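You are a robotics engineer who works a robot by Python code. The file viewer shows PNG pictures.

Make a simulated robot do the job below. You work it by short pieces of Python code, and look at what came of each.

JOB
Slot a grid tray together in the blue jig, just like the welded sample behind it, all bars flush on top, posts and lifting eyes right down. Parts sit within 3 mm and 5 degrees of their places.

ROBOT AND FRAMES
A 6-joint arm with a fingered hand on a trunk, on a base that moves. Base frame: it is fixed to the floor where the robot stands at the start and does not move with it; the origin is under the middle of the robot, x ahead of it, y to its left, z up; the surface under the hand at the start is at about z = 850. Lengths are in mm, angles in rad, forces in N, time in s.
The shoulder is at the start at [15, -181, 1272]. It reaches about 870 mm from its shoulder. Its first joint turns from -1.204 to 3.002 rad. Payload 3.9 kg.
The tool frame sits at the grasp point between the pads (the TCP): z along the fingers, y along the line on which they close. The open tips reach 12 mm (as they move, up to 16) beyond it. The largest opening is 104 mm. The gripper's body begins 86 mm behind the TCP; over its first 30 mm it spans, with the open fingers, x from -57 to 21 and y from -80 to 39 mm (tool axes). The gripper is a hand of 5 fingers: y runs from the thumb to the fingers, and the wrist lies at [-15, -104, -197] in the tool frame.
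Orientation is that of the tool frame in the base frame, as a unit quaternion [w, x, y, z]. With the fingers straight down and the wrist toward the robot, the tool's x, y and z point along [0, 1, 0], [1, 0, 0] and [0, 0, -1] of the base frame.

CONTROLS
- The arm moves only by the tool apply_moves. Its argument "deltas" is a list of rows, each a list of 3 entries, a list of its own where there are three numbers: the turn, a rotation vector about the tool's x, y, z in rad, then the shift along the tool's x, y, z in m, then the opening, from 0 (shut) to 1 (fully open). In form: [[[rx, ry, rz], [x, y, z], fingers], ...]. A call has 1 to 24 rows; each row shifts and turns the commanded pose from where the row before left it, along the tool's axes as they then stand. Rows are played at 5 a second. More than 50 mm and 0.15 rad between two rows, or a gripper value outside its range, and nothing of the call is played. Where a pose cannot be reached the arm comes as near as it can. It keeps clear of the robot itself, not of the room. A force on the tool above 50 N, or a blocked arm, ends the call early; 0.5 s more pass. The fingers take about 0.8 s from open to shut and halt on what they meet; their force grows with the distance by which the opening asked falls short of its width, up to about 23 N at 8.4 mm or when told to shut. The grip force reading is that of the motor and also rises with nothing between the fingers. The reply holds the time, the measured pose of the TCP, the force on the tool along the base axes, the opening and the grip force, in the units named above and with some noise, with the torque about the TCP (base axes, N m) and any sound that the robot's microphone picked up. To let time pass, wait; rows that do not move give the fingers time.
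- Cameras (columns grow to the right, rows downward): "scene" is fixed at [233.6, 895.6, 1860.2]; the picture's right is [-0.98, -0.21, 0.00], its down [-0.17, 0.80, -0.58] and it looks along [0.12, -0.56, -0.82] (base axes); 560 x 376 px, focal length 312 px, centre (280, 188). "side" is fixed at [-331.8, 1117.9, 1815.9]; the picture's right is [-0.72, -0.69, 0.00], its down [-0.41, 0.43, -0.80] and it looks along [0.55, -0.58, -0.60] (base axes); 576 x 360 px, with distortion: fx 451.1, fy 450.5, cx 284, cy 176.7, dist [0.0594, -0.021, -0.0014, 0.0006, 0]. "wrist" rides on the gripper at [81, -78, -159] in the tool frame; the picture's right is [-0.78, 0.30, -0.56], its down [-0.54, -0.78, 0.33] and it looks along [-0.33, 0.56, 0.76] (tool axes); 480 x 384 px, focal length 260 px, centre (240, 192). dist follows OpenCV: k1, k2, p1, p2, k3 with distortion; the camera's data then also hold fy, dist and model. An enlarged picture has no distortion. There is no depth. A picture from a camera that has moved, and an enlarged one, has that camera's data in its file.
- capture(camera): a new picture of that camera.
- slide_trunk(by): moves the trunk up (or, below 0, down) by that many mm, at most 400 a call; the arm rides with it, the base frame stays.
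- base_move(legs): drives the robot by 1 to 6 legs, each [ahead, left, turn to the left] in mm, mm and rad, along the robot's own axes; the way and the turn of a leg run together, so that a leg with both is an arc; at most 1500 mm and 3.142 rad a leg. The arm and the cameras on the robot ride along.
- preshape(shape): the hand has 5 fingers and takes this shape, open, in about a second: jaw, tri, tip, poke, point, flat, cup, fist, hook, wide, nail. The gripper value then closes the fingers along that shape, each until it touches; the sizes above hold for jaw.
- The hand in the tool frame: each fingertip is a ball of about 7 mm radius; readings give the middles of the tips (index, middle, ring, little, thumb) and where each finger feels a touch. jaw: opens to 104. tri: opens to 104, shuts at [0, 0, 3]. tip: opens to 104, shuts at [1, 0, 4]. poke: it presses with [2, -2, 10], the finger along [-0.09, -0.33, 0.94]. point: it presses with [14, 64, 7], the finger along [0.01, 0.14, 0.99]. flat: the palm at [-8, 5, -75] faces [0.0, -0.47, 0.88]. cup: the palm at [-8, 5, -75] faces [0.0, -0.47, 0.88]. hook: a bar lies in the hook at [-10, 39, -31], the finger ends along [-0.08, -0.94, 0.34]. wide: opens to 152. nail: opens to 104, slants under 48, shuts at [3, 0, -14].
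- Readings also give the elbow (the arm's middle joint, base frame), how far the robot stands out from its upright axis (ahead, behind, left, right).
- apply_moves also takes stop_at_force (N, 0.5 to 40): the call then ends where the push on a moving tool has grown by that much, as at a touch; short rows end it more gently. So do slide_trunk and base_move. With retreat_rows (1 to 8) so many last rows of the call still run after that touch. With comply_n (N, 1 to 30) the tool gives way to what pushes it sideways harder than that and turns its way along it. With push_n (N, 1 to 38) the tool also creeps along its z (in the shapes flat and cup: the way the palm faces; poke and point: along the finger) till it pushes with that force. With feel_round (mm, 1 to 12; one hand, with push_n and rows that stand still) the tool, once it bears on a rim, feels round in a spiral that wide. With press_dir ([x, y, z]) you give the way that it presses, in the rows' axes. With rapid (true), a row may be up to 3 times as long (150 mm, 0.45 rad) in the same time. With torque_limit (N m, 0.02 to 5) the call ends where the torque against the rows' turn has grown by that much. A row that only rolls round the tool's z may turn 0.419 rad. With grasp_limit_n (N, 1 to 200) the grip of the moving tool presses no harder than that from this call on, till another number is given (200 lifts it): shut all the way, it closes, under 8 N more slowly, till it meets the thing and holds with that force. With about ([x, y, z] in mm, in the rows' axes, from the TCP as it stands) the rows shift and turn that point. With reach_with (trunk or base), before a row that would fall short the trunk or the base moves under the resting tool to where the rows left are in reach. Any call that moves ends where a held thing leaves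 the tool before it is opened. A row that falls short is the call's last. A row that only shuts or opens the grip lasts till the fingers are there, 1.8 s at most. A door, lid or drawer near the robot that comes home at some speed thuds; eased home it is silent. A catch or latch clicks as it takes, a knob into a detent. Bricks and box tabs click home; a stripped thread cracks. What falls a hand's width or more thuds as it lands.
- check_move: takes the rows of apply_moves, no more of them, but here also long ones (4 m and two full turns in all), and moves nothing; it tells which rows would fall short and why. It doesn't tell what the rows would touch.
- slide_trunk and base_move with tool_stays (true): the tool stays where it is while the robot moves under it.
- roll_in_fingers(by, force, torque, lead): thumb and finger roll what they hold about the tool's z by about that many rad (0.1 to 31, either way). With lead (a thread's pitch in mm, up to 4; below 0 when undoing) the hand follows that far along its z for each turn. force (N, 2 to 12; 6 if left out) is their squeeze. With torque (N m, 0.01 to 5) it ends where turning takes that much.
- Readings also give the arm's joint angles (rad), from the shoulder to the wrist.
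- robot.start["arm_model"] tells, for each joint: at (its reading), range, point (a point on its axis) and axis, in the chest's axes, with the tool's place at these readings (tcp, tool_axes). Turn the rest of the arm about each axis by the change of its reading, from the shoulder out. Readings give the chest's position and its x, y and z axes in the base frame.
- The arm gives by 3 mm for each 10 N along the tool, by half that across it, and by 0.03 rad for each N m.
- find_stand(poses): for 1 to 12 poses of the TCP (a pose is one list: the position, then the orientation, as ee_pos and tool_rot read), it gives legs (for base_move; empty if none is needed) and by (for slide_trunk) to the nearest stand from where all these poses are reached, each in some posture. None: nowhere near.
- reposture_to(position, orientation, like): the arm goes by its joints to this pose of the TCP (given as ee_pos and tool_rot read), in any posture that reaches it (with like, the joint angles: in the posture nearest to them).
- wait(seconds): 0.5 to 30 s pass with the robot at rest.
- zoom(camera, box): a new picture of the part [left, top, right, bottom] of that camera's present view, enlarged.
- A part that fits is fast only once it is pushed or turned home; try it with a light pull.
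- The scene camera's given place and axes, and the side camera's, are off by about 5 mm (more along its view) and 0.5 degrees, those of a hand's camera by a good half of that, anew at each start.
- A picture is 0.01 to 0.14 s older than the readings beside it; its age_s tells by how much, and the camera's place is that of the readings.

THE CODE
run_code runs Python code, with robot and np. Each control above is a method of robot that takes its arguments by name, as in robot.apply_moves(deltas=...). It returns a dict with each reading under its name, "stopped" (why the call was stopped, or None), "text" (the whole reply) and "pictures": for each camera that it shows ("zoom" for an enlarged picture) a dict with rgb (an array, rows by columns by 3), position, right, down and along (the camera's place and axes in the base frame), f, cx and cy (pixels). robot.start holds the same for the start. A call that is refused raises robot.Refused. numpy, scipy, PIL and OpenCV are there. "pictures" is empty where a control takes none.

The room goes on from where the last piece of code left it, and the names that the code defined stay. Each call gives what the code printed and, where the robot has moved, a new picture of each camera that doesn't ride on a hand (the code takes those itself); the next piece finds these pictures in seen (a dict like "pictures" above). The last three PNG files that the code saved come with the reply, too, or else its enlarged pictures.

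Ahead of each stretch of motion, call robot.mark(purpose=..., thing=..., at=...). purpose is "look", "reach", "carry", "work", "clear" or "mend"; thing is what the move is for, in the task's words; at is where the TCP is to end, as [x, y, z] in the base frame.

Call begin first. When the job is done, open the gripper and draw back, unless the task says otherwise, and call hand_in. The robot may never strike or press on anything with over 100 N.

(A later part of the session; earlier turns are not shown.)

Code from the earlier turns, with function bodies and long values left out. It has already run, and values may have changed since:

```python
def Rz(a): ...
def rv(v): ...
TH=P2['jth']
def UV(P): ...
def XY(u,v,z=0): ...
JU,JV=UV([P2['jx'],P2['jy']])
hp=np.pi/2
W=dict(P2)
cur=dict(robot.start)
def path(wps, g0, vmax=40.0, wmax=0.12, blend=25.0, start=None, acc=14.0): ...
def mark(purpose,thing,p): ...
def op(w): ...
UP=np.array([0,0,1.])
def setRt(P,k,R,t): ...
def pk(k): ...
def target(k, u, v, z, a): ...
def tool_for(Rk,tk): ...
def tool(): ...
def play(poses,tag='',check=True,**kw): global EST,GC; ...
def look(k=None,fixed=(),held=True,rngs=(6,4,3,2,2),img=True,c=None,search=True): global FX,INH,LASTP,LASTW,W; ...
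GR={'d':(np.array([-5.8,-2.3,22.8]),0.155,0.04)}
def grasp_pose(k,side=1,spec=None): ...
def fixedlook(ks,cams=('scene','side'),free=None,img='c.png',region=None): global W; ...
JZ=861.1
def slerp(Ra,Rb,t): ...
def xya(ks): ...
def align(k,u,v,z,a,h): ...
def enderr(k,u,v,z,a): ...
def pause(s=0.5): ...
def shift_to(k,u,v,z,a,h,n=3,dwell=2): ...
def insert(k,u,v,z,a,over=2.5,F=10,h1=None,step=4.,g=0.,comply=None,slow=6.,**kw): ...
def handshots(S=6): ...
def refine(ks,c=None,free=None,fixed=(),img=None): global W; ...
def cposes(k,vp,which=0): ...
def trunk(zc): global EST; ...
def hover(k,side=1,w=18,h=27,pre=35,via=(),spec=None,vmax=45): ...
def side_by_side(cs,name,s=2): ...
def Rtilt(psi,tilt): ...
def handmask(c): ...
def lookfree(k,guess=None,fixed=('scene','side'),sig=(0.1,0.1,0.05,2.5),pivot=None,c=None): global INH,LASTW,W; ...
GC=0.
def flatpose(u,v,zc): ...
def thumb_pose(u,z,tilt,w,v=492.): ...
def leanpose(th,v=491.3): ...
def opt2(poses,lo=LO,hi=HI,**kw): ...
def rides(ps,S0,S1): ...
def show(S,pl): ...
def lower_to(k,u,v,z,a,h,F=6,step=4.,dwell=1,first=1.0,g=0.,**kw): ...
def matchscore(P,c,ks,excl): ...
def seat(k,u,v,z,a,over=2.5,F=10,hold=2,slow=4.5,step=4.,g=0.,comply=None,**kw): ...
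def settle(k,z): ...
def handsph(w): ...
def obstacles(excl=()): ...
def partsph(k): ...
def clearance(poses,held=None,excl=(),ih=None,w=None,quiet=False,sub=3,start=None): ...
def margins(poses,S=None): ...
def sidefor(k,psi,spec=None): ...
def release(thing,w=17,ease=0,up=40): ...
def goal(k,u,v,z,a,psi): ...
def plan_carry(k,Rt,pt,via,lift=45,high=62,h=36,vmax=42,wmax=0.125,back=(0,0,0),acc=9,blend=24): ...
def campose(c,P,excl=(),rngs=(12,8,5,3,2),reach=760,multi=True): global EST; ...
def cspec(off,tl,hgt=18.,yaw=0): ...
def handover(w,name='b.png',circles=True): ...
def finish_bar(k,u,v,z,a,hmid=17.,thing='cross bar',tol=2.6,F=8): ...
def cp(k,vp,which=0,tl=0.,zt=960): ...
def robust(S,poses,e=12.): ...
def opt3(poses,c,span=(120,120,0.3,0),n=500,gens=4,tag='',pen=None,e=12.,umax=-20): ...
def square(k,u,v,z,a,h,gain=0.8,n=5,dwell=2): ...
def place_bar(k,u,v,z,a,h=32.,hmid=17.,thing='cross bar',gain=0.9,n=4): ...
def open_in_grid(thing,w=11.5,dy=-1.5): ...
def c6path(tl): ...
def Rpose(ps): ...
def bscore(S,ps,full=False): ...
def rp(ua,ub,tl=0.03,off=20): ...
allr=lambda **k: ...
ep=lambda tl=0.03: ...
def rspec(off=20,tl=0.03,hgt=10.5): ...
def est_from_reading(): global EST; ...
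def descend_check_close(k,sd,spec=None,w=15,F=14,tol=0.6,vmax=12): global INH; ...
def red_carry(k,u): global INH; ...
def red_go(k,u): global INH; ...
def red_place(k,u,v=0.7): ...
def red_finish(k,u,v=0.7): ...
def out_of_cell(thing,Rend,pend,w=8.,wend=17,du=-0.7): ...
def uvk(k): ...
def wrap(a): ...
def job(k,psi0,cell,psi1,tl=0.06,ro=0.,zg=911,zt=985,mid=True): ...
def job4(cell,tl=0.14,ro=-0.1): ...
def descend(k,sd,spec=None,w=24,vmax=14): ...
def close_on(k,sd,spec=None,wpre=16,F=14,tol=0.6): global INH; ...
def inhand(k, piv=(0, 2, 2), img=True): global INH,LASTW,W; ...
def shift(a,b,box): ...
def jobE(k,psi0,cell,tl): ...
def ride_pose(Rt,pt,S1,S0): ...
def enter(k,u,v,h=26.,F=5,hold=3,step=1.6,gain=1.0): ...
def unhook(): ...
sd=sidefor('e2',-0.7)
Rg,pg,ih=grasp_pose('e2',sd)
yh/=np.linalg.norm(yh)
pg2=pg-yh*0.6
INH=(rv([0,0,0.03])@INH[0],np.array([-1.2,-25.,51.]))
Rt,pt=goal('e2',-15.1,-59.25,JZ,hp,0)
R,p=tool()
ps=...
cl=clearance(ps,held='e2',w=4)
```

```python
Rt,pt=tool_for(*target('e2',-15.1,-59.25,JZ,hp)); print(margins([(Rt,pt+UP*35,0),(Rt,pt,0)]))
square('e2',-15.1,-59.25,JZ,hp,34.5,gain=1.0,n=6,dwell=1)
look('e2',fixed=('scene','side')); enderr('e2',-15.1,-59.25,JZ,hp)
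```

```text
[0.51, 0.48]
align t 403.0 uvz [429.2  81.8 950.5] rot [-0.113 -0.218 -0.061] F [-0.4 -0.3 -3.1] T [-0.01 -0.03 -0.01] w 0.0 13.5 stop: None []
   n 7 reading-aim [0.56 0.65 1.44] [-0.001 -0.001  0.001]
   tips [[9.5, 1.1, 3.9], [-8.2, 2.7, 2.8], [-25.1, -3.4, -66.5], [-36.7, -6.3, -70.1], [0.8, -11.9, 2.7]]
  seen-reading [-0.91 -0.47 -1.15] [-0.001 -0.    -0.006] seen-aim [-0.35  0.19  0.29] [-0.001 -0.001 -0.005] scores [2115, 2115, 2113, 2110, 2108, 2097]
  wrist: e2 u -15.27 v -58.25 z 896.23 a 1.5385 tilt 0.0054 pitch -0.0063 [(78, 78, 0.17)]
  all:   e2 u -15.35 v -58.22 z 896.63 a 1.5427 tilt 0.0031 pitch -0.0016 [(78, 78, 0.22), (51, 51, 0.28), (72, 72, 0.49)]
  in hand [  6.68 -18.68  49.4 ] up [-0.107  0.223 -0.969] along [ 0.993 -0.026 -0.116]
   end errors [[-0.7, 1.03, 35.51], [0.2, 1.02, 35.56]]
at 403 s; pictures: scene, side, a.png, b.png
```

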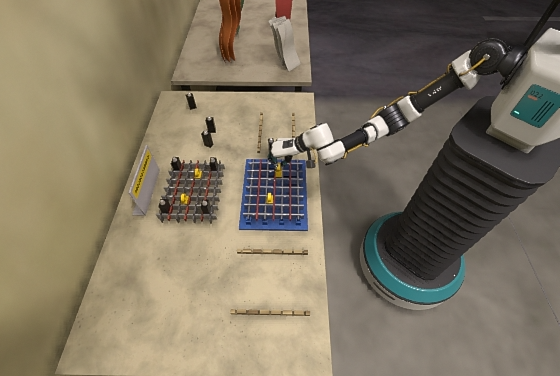

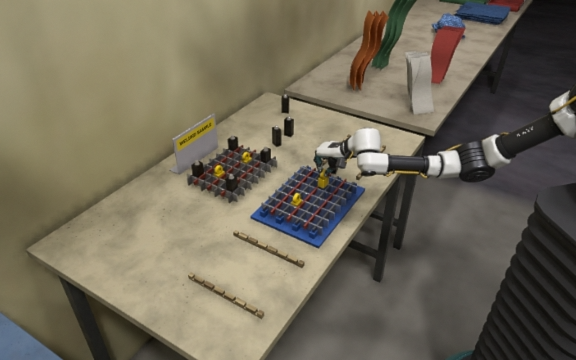

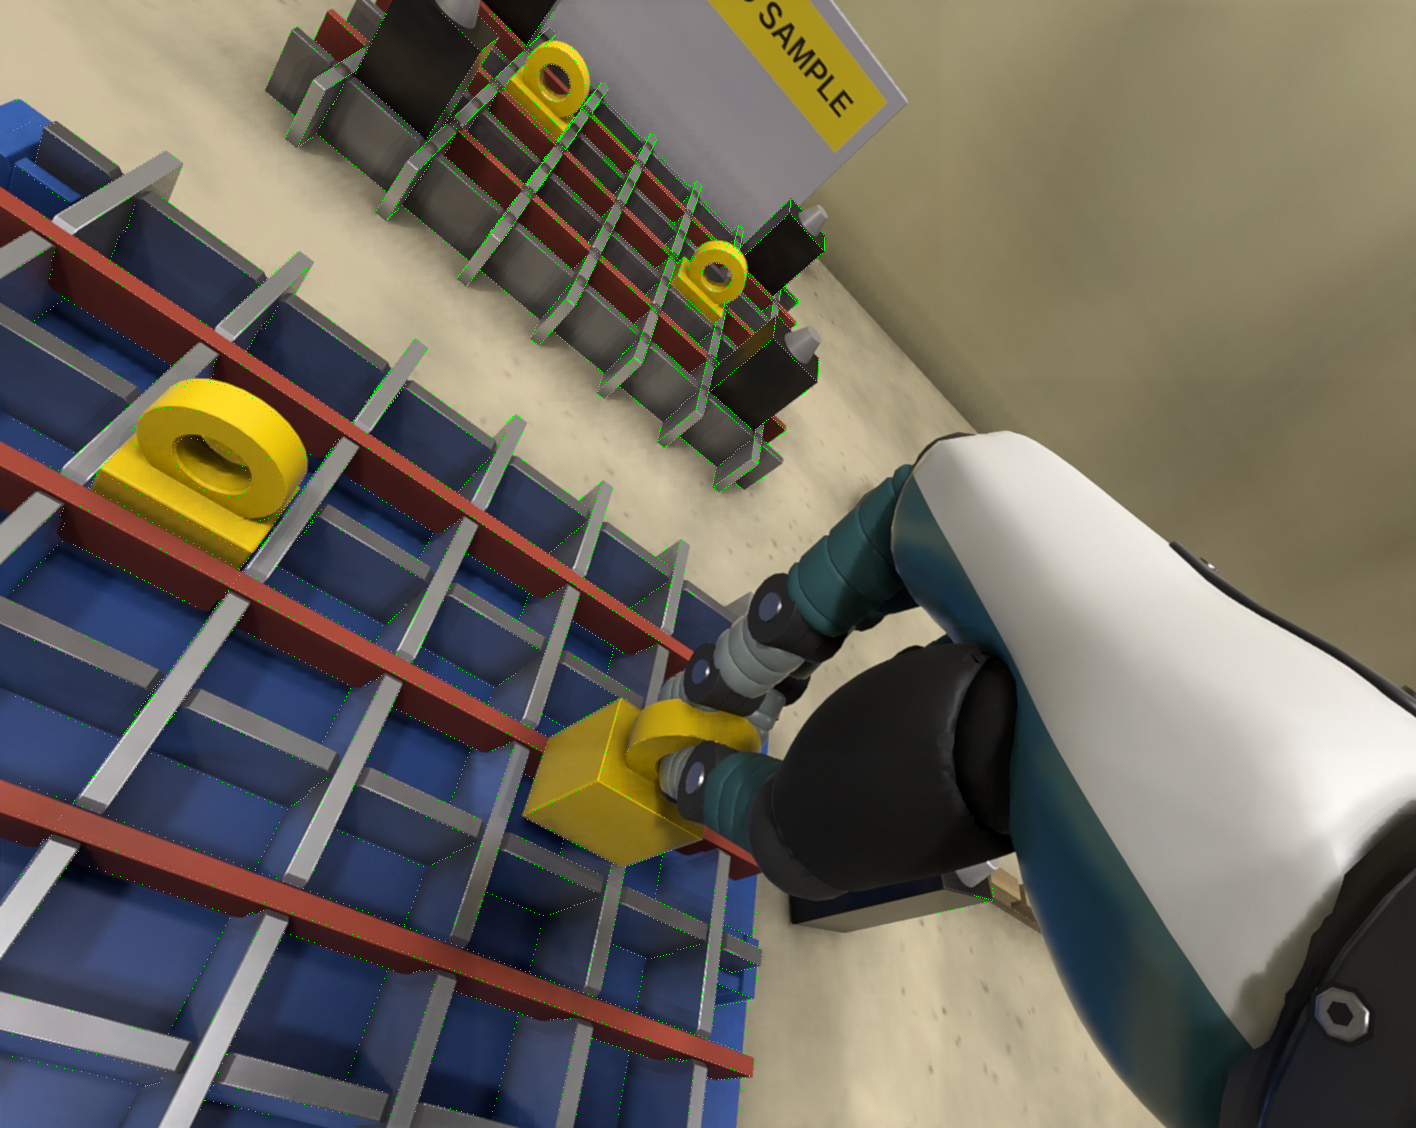

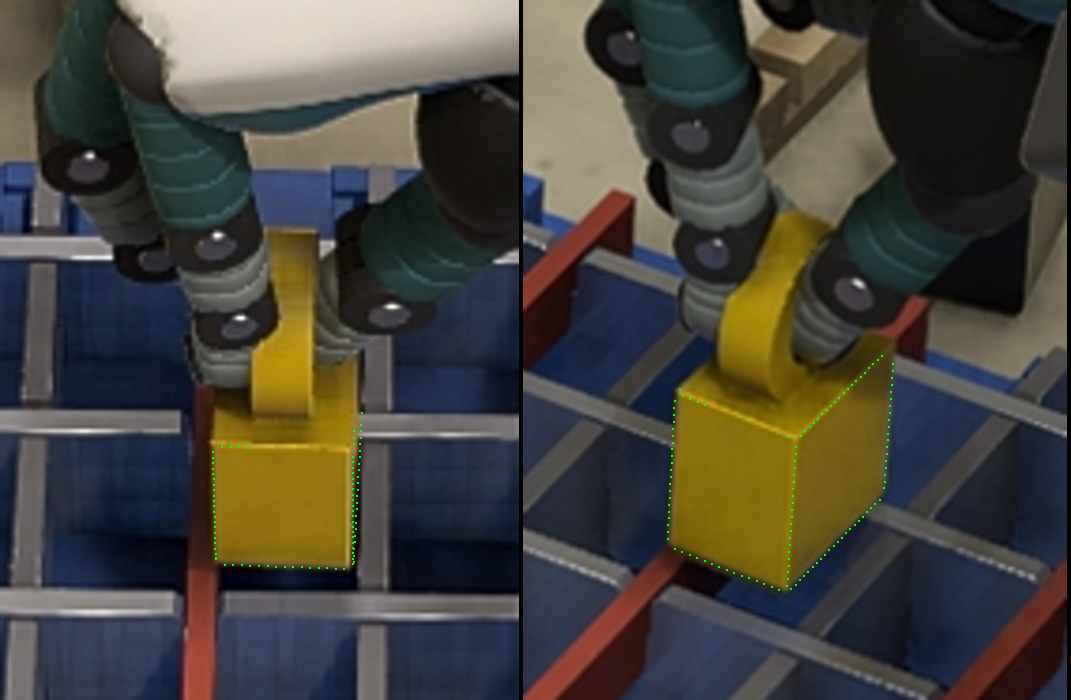

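```python
mark('work','lifting eye',tool_for(*target('e2',-15.1,-59.25,JZ,hp))[1])
seat('e2',-15.1,-59.25,JZ,hp,over=2.5,F=7,hold=1,slow=9,step=4.)
look('e2',fixed=('scene','side')); enderr('e2',-15.1,-59.25,JZ,hp); print(cur['touch'])
```

```text
seat t 406.3 uvz [429.7  81.2 915.2] rot [-0.111 -0.219 -0.036] F [-0.1  0.7  1.3] T [0.01 0.08 0.01] w 0.0 14.0 stop: None []
   n 15 reading-aim [1.27 0.6  3.86] [0.002 0.004 0.002]
   tips [[7.7, 1.6, 3.5], [-8.2, 2.7, 2.8], [-25.1, -3.4, -66.5], [-36.7, -6.3, -70.1], [0.6, -12.1, 3.0]]
  seen-reading [-0.61 -0.56 -0.95] [ 0.001 -0.003 -0.004] seen-aim [0.66 0.04 2.9 ] [ 0.003  0.002 -0.002] scores [1921, 1916, 1911, 1859, 1844, 1734]
  wrist: e2 u -22.86 v -68.55 z 860.43 a 1.4415 tilt 0.0793 pitch 0.2064 [(35, 52, 0.23)]
  all:   e2 u -20.69 v -71.42 z 855.21 a 1.4391 tilt 0.0992 pitch 0.2058 [(28, 46, 0.21), (9, 17, 0.39), (22, 24, 0.37)]
  in hand [ -5.28 -25.72  55.6 ] up [ 0.093  0.331 -0.939] along [0.993 0.043 0.113]
   end errors [[-7.48, -11.72, -2.63], [-3.69, -12.62, -9.15]]
[[8.3, -0.8, -3.5], [-8.3, -0.5, 2.0], None, None, [-1.4, -12.2, 1.8]]
at 406 s; pictures: scene, side, a.png, b.png
```

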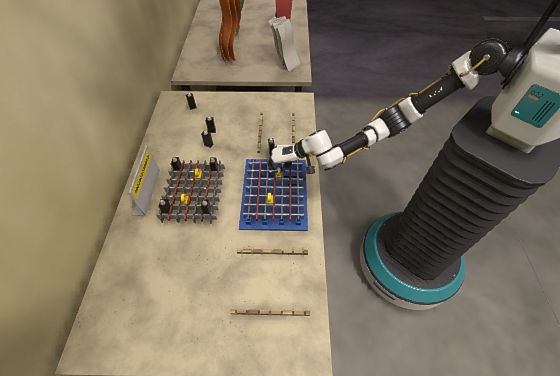

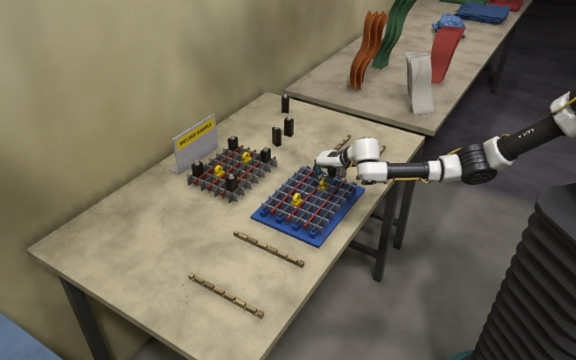

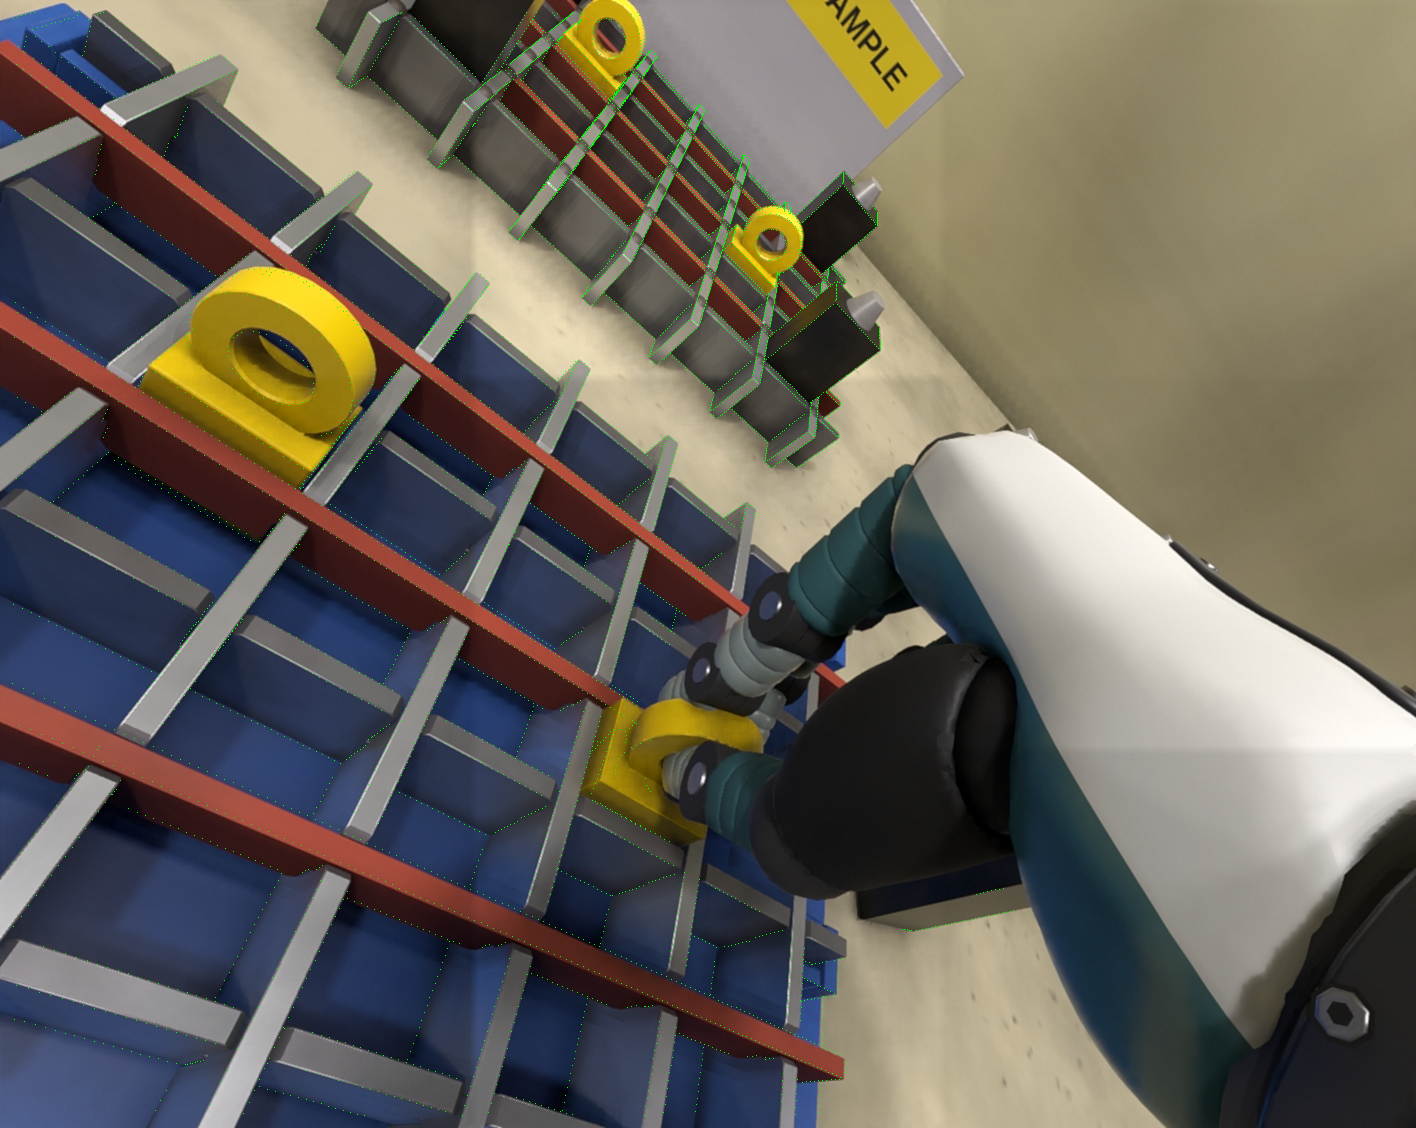

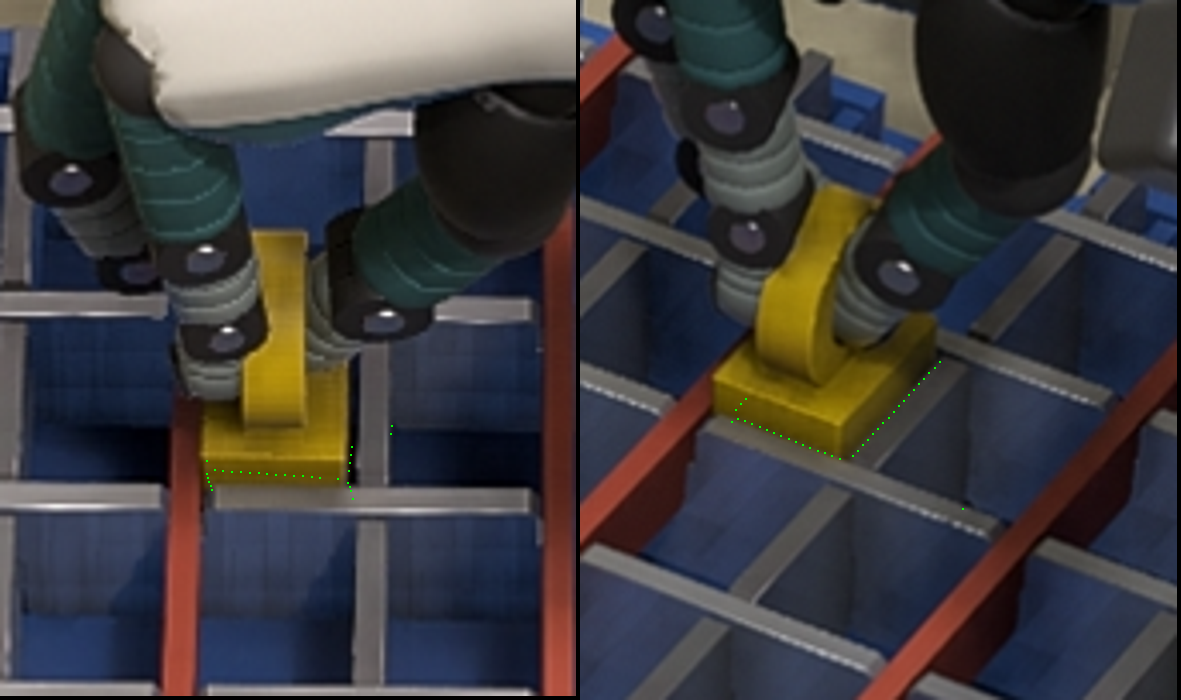

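```python
setRt(W,'e2',Rz(TH+hp),XY(JU-15.1,JV-59.25,JZ))
unhook(); INH=None
look(None,img=False); refine(['e2'],free=pk('e2'),fixed=('scene','side'),img='a.png')
GR['p']=cspec(0.4,0.04,59.)
sd=sidefor('p1',0.2); Rg,pg,ih=grasp_pose('p1',sd); print(UV(pg),UV(Rg[:,1]))
```

```text
open t 408.4 uvz [424.7  79.5 915.8] rot [-0.109 -0.218 -0.035] F [-0.1  0.1 -0.9] T [-0.01  0.03  0.02] w 36.5 0.1 stop: None []
   n 4 reading-aim [ 0.6  -1.12 -2.95] [0.001 0.004 0.006]
   tips [[9.7, 25.7, 4.1], [-7.9, 25.3, 3.0], [-25.1, -6.5, -56.1], [-36.7, -8.1, -61.5], [-0.1, -26.5, 4.0]] None
  seen-reading [-0.99 -0.08 -0.9 ] [-0.001 -0.003 -0.006] seen-aim [-0.39 -1.2  -3.85] [-0.     0.001  0.   ] scores [1917, 1915, 1904, 1891, 1877, 1669]
   e2 u -14.81 v -59.20 z 862.06 a 1.5810 tilt -0.0033 pitch -0.0037 [(110, 113, 0.38), (18, 18, 0.48), (12, 12, 0.17)]
[455.602 -66.747 912.315] [0.976 0.214 0.04 ]
at 408 s; pictures: scene, side, a.png
```

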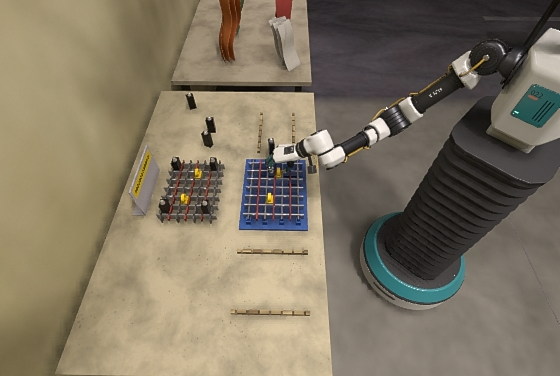

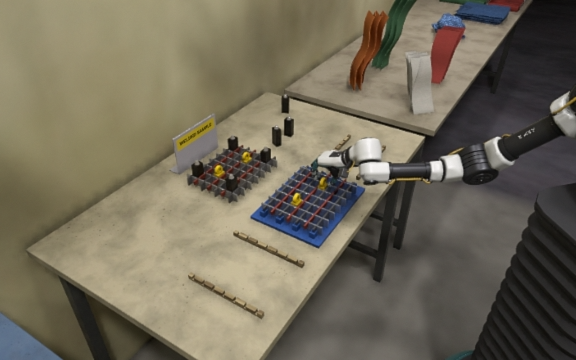

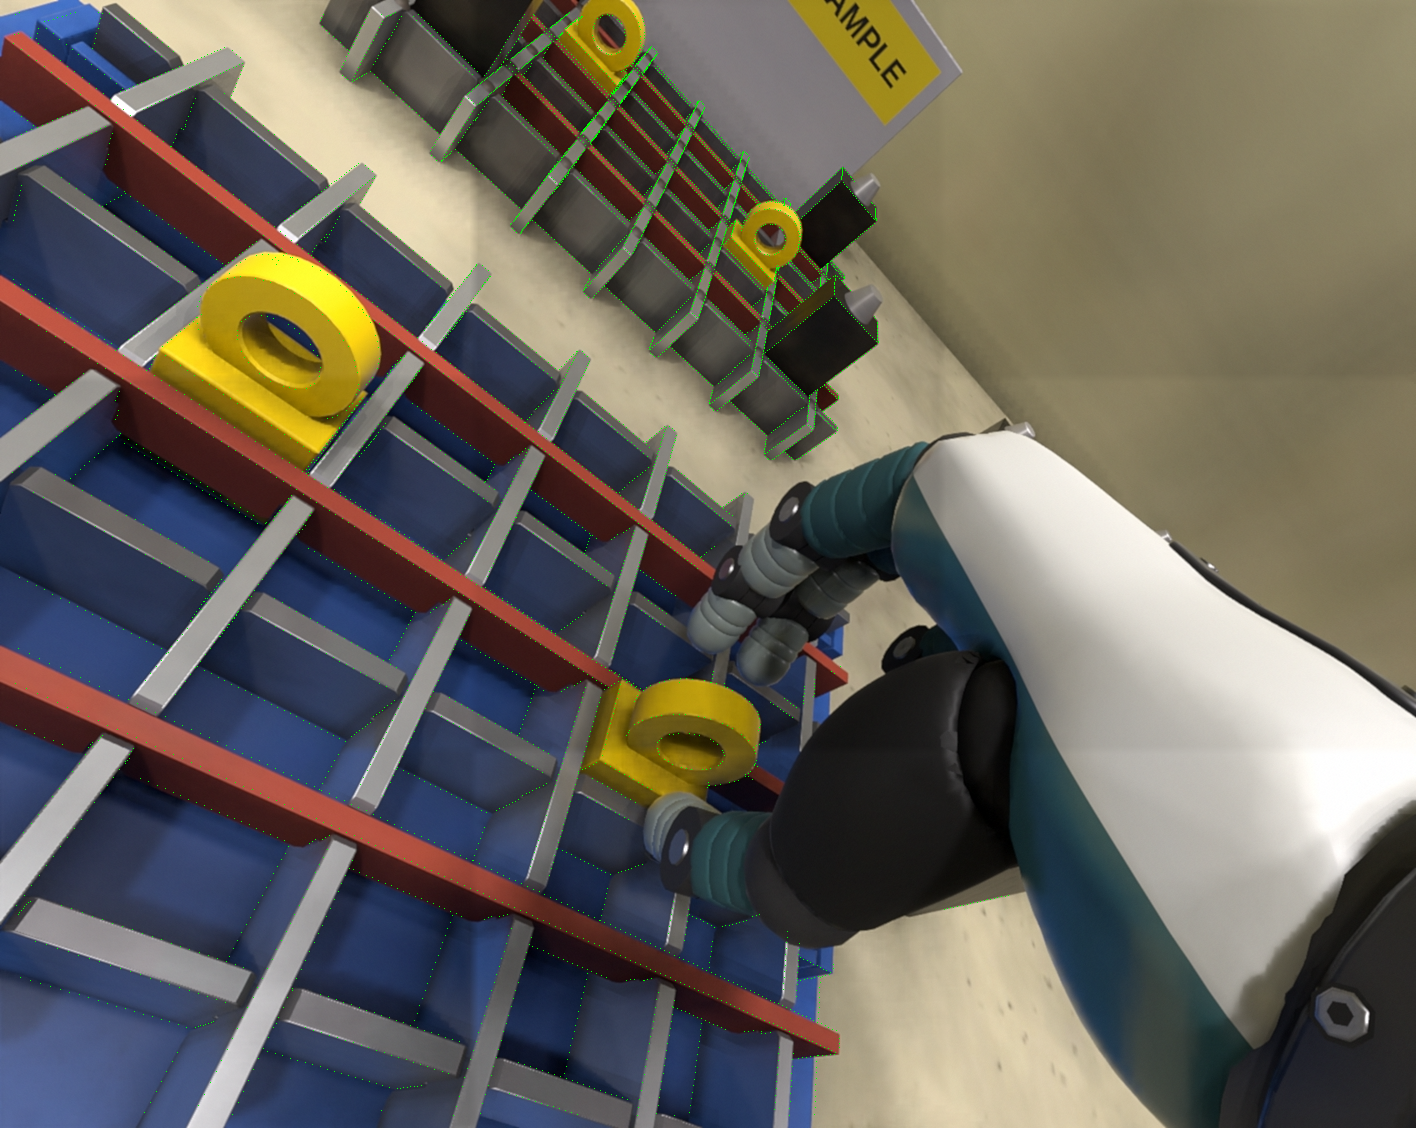

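```python
settle('e2',JZ)
R,p=tool()
ps=path([(R,p+UP*22+XY(-1,0,0),op(37)),(slerp(R,Rg,0.3),p+UP*42+XY(6,-30,0),op(39)),(Rg,pg+UP*50+XY(-4,20,0),op(40)),(Rg,pg+UP*30,op(40))],GC,vmax=30,wmax=0.08,acc=6,blend=12)
print(len(ps),margins(ps)); cl=clearance(ps[3:],start=ps[2]); clearance([(Rg,pg,op(38))],start=ps[-1],sub=6)
assert cl[0][1][0]>6
mark('reach','post',pg)
play(ps+[ps[-1]],'reach')
look(None); refine(['p1'],fixed=('scene','side')); fixedlook(['e2'],free=pk('e2'))
```

```text
11 [0.48, 0.5, 0.53, 0.59, 0.66, 0.68, 0.59, 0.53, 0.51, 0.49, 0.49]
   clearance [('p1', (12.2, 7, (0, -28, 6))), ('e2', (12.2, 0, (0, -27, 6))), ('c5', (36.4, 0, (0, -27, 6))), ('d3', (36.5, 0, (0, -27, 6))), ('r3', (41.3, 0, (0, -27, 6)))]
   clearance [('p1', (6.9, 0, (0, -26, 3))), ('d2', (49.8, 0, (9, 27, 6))), ('r1', (50.8, 0, (9, 27, 6))), ('r2', (62.6, 0, (9, 26, 3))), ('d1', (63.8, 0, (9, 27, 6)))]
reach t 411.0 uvz [457.4 -66.1 945. ] rot [ 0.006 -0.039  0.224] F [-0.1  0.2  0.1] T [0.   0.02 0.03] w 39.8 0.0 stop: None []
   n 12 reading-aim [1.77 0.69 2.68] [0.002 0.001 0.008]
  seen-reading [-0.95  0.45 -0.59] [-0.003  0.002 -0.002] seen-aim [0.82 1.14 2.1 ] [-0.001  0.003  0.006] scores [1531, 1529, 1529, 1523, 1492, 1479]
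   p1 u 18.89 v -208.46 z 850.00 a 1.7837 tilt 0.0000 pitch 0.0000 [(100, 100, 0.32), (85, 86, 0.18), (93, 94, 0.25)]
   e2 u -14.26 v -60.96 z 861.53 a 1.5701 tilt -0.0011 pitch 0.0107 [(147, 153, 0.33), (128, 131, 0.25)]
at 411 s; pictures: scene, side, a.png, c.png
```

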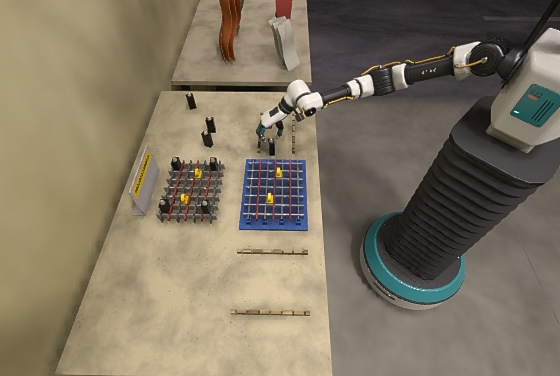

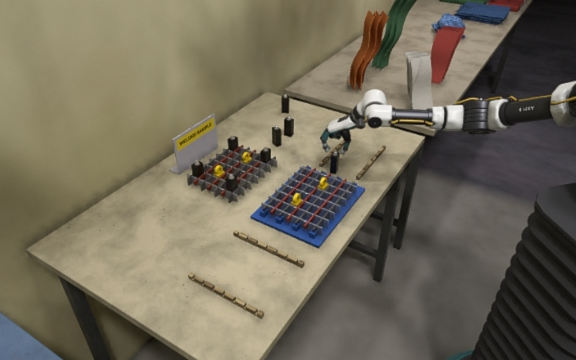

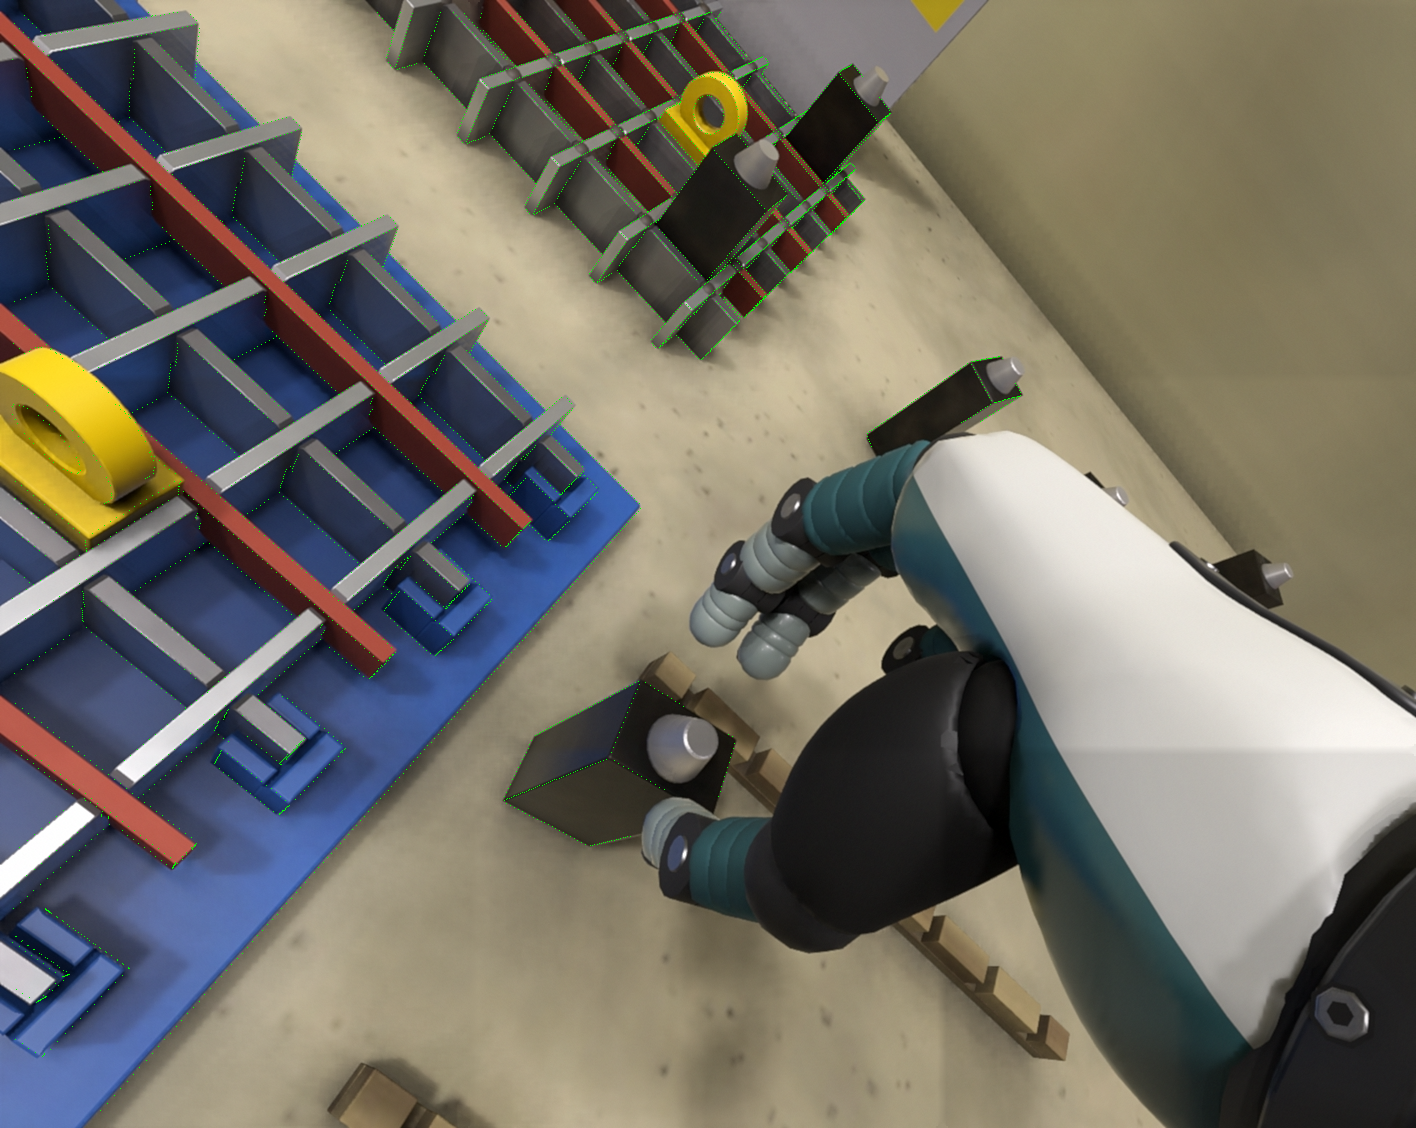

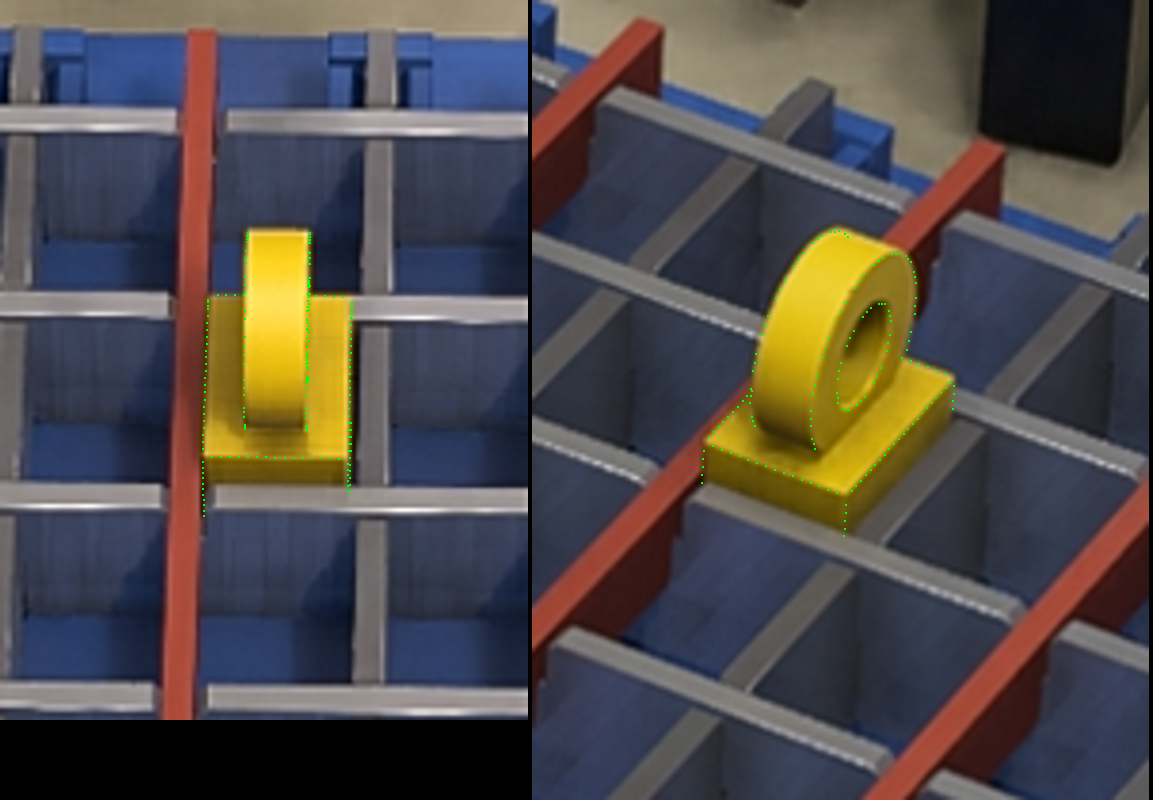

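```python
settle('e2',JZ); W['e2.x'],W['e2.y']=XY(JU-14.7,JV-59.6,0)[:2]
descend('p1',sd,w=36)
close_on('p1',sd,wpre=31,F=16,tol=1.2)
look('p1',fixed=('scene','side'));
```

```text
descend t 412.3 uvz [457.8 -67.  914.1] rot [ 0.003 -0.044  0.214] F [ 0.8 -0.1 -0.2] T [ 0.    0.01 -0.02] w 36.3 0.1 stop: None []
   n 6 reading-aim [ 2.23 -0.16  1.78] [-0.001 -0.005  0.001]
  seen-reading [-1.39 -0.71 -1.04] [ 0.001  0.001 -0.001] seen-aim [ 0.85 -0.86  0.74] [ 0.    -0.004 -0.   ] scores [1248, 1245, 1238, 1229, 1197, 1196]
   error [ 0.85 -0.86  0.74] [[9.0, 25.7, 4.3], [-8.3, 24.9, 3.0], [-24.5, -6.6, -54.6], [-36.7, -8.1, -61.5], [0.4, -25.9, 2.4]]
close t 414.0 uvz [457.6 -67.4 913.8] rot [ 0.004 -0.043  0.212] F [-0.4 -0.1  0.1] T [-0.01 -0.01 -0.01] w 17.8 16.1 stop: None []
   n 1 reading-aim [1.19 0.23 0.74] [ 0.001  0.001 -0.   ]
   tips [[8.7, 14.9, 3.6], [-8.2, 15.9, 3.3], [-24.8, -7.0, -61.2], [-36.0, -6.9, -66.5], [0.0, -16.9, 2.8]] touch [[8.8, 11.3, 4.2], [-8.1, 10.7, 3.4], None, None, [-0.4, -12.1, 3.4]]
  seen-reading [-1.34 -0.65 -1.03] [-0.001 -0.001  0.   ] seen-aim [-0.15 -0.42 -0.28] [-0.001 -0.    -0.   ] scores [1198, 1197, 1192, 1190, 1156, 1152]
  wrist: p1 u 20.34 v -209.09 z 847.68 a 1.7980 tilt -0.0061 pitch 0.0059 [(85, 86, 0.11)]
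  all:   p1 u 19.33 v -208.61 z 850.10 a 1.7980 tilt -0.0117 pitch 0.0122 [(85, 85, 0.34), (59, 60, 0.16), (64, 66, 0.4)]
  in hand [ 0.85 -3.13 62.59] up [ 0.011  0.032 -0.999] along [ 1.    -0.015  0.01 ]
at 414 s; pictures: scene, side, a.png, b.png
```

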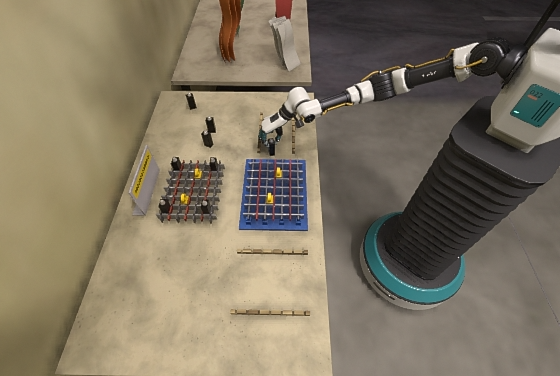

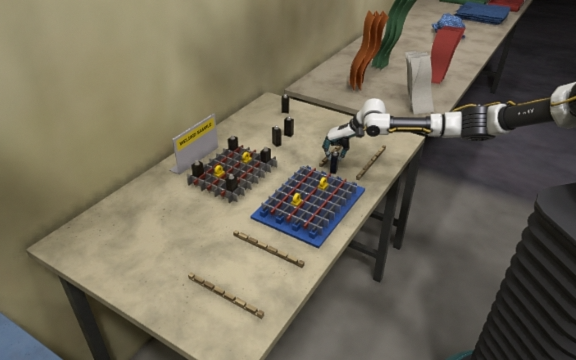

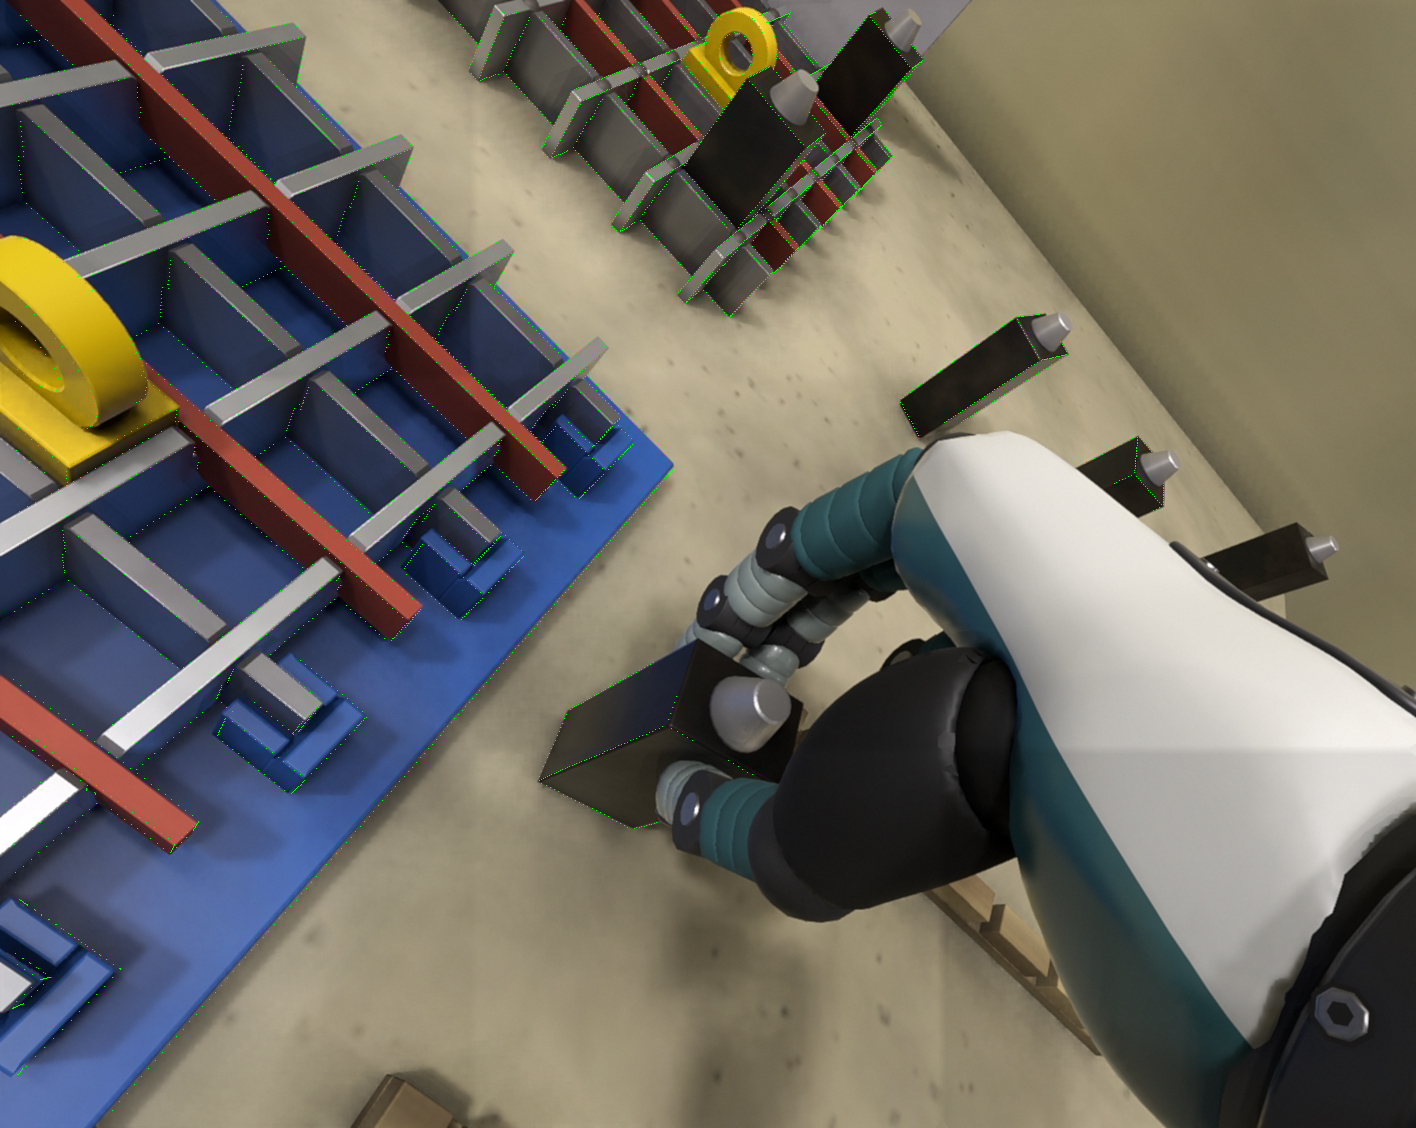

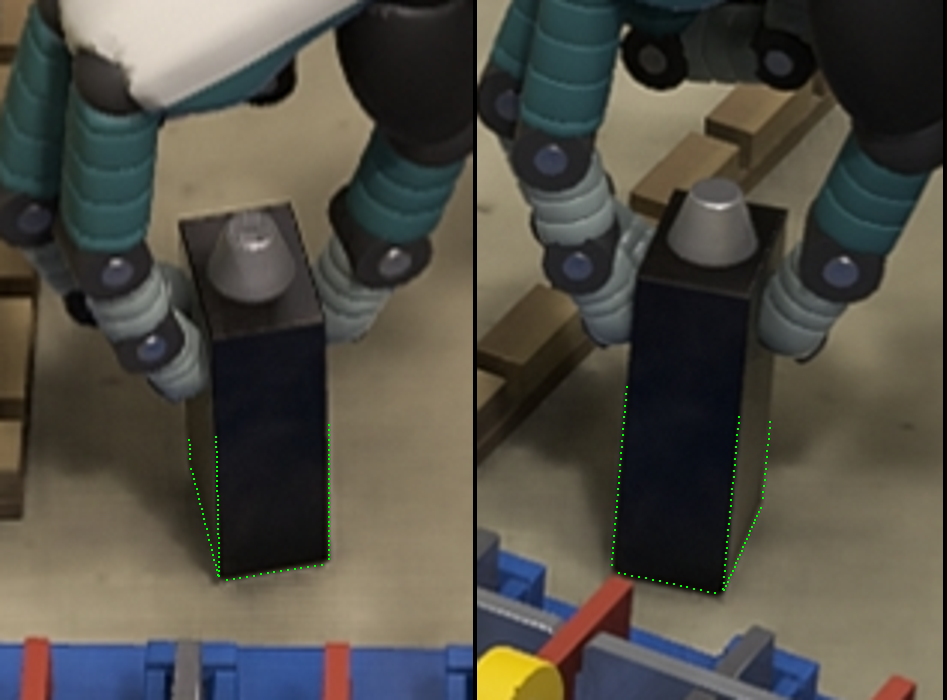

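```python
def post_go(k,u,v,psi,via=(),hover=41,vmax=24,wmax=0.08):
    Rt,pt=goal(k,u,v,JZ,hp,psi); R,p=tool(); print(UV(pt),UV(Rt[:,1]))
    d=(pt-p)*[1,1,0]; d/=np.linalg.norm(d)
    wp=[(R,p+UP*18,0.)]+[(slerp(R,Rt,t),XY(a,b,z),0.) for a,b,z,t in via]+[(Rt,pt+UP*(hover+10)-d*10,0.),(Rt,pt+UP*hover,0.)]
    ps=path(wp,0.,vmax=vmax,wmax=wmax,acc=5,blend=12)
    m=margins(ps); print(len(ps),m); cl=clearance(ps,held=k,w=20)
    assert cl[0][1][0]>7 and min(m)>0.15
    mark('carry','post',pt)
    play(ps+[ps[-1]],'carry'); print(cur['fingertips'],cur.get('touch'))
    look(k,fixed=('scene','side')); return enderr(k,u,v,JZ,hp)
post_go('p1',-75.0,-99.2,0,via=[(432,-42,972,0.3)])
```

```text
[362.515  40.462 923.747] [ 0.999 -0.015  0.032]
13 [0.47, 0.48, 0.5, 0.53, 0.53, 0.54, 0.56, 0.58, 0.61, 0.64, 0.67, 0.69, 0.7]
   clearance [('d4', (11.0, 12, 'part')), ('r3', (11.0, 12, 'part')), ('c5', (11.0, 12, 'part')), ('c6', (11.0, 12, 'part')), ('d3', (19.7, 7, 'part'))]
carry t 418.0 uvz [363.9  41.9 965.4] rot [ 0.01  -0.034 -0.012] F [ 0.3 -0.9 -1.8] T [-0.   -0.01 -0.03] w 17.3 16.5 stop: None []
   n 14 reading-aim [1.42 1.44 0.65] [-0.001 -0.002  0.002]
[[9.4, 15.0, 3.7], [-8.9, 15.9, 2.7], [-24.5, -4.0, -65.0], [-37.4, -5.6, -70.3], [-0.1, -17.9, 1.9]] [[10.3, 10.8, 3.8], [-9.6, 11.3, 3.1], None, None, [0.5, -13.5, 3.4]]
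  seen-reading [-1.38 -0.06 -1.53] [-0.002 -0.001 -0.004] seen-aim [ 0.03  1.38 -0.88] [-0.002 -0.002 -0.002] scores [2224, 2223, 2222, 2222, 2222, 2220]
  wrist: p1 u -79.33 v -95.21 z 897.13 a 1.5771 tilt 0.0796 pitch -0.0576 [(83, 93, 0.32)]
  all:   p1 u -78.41 v -95.96 z 893.85 a 1.5889 tilt 0.0880 pitch -0.0642 [(81, 95, 0.24), (41, 67, 0.94), (54, 72, 0.87)]
  in hand [ 2.74 -7.   69.84] up [-0.053  0.124 -0.991] along [ 0.998 -0.029 -0.057]
   end errors [[-3.16, 3.28, 31.73], [-3.65, 3.21, 33.78]]
at 418 s; pictures: scene, side, a.png, b.png
```

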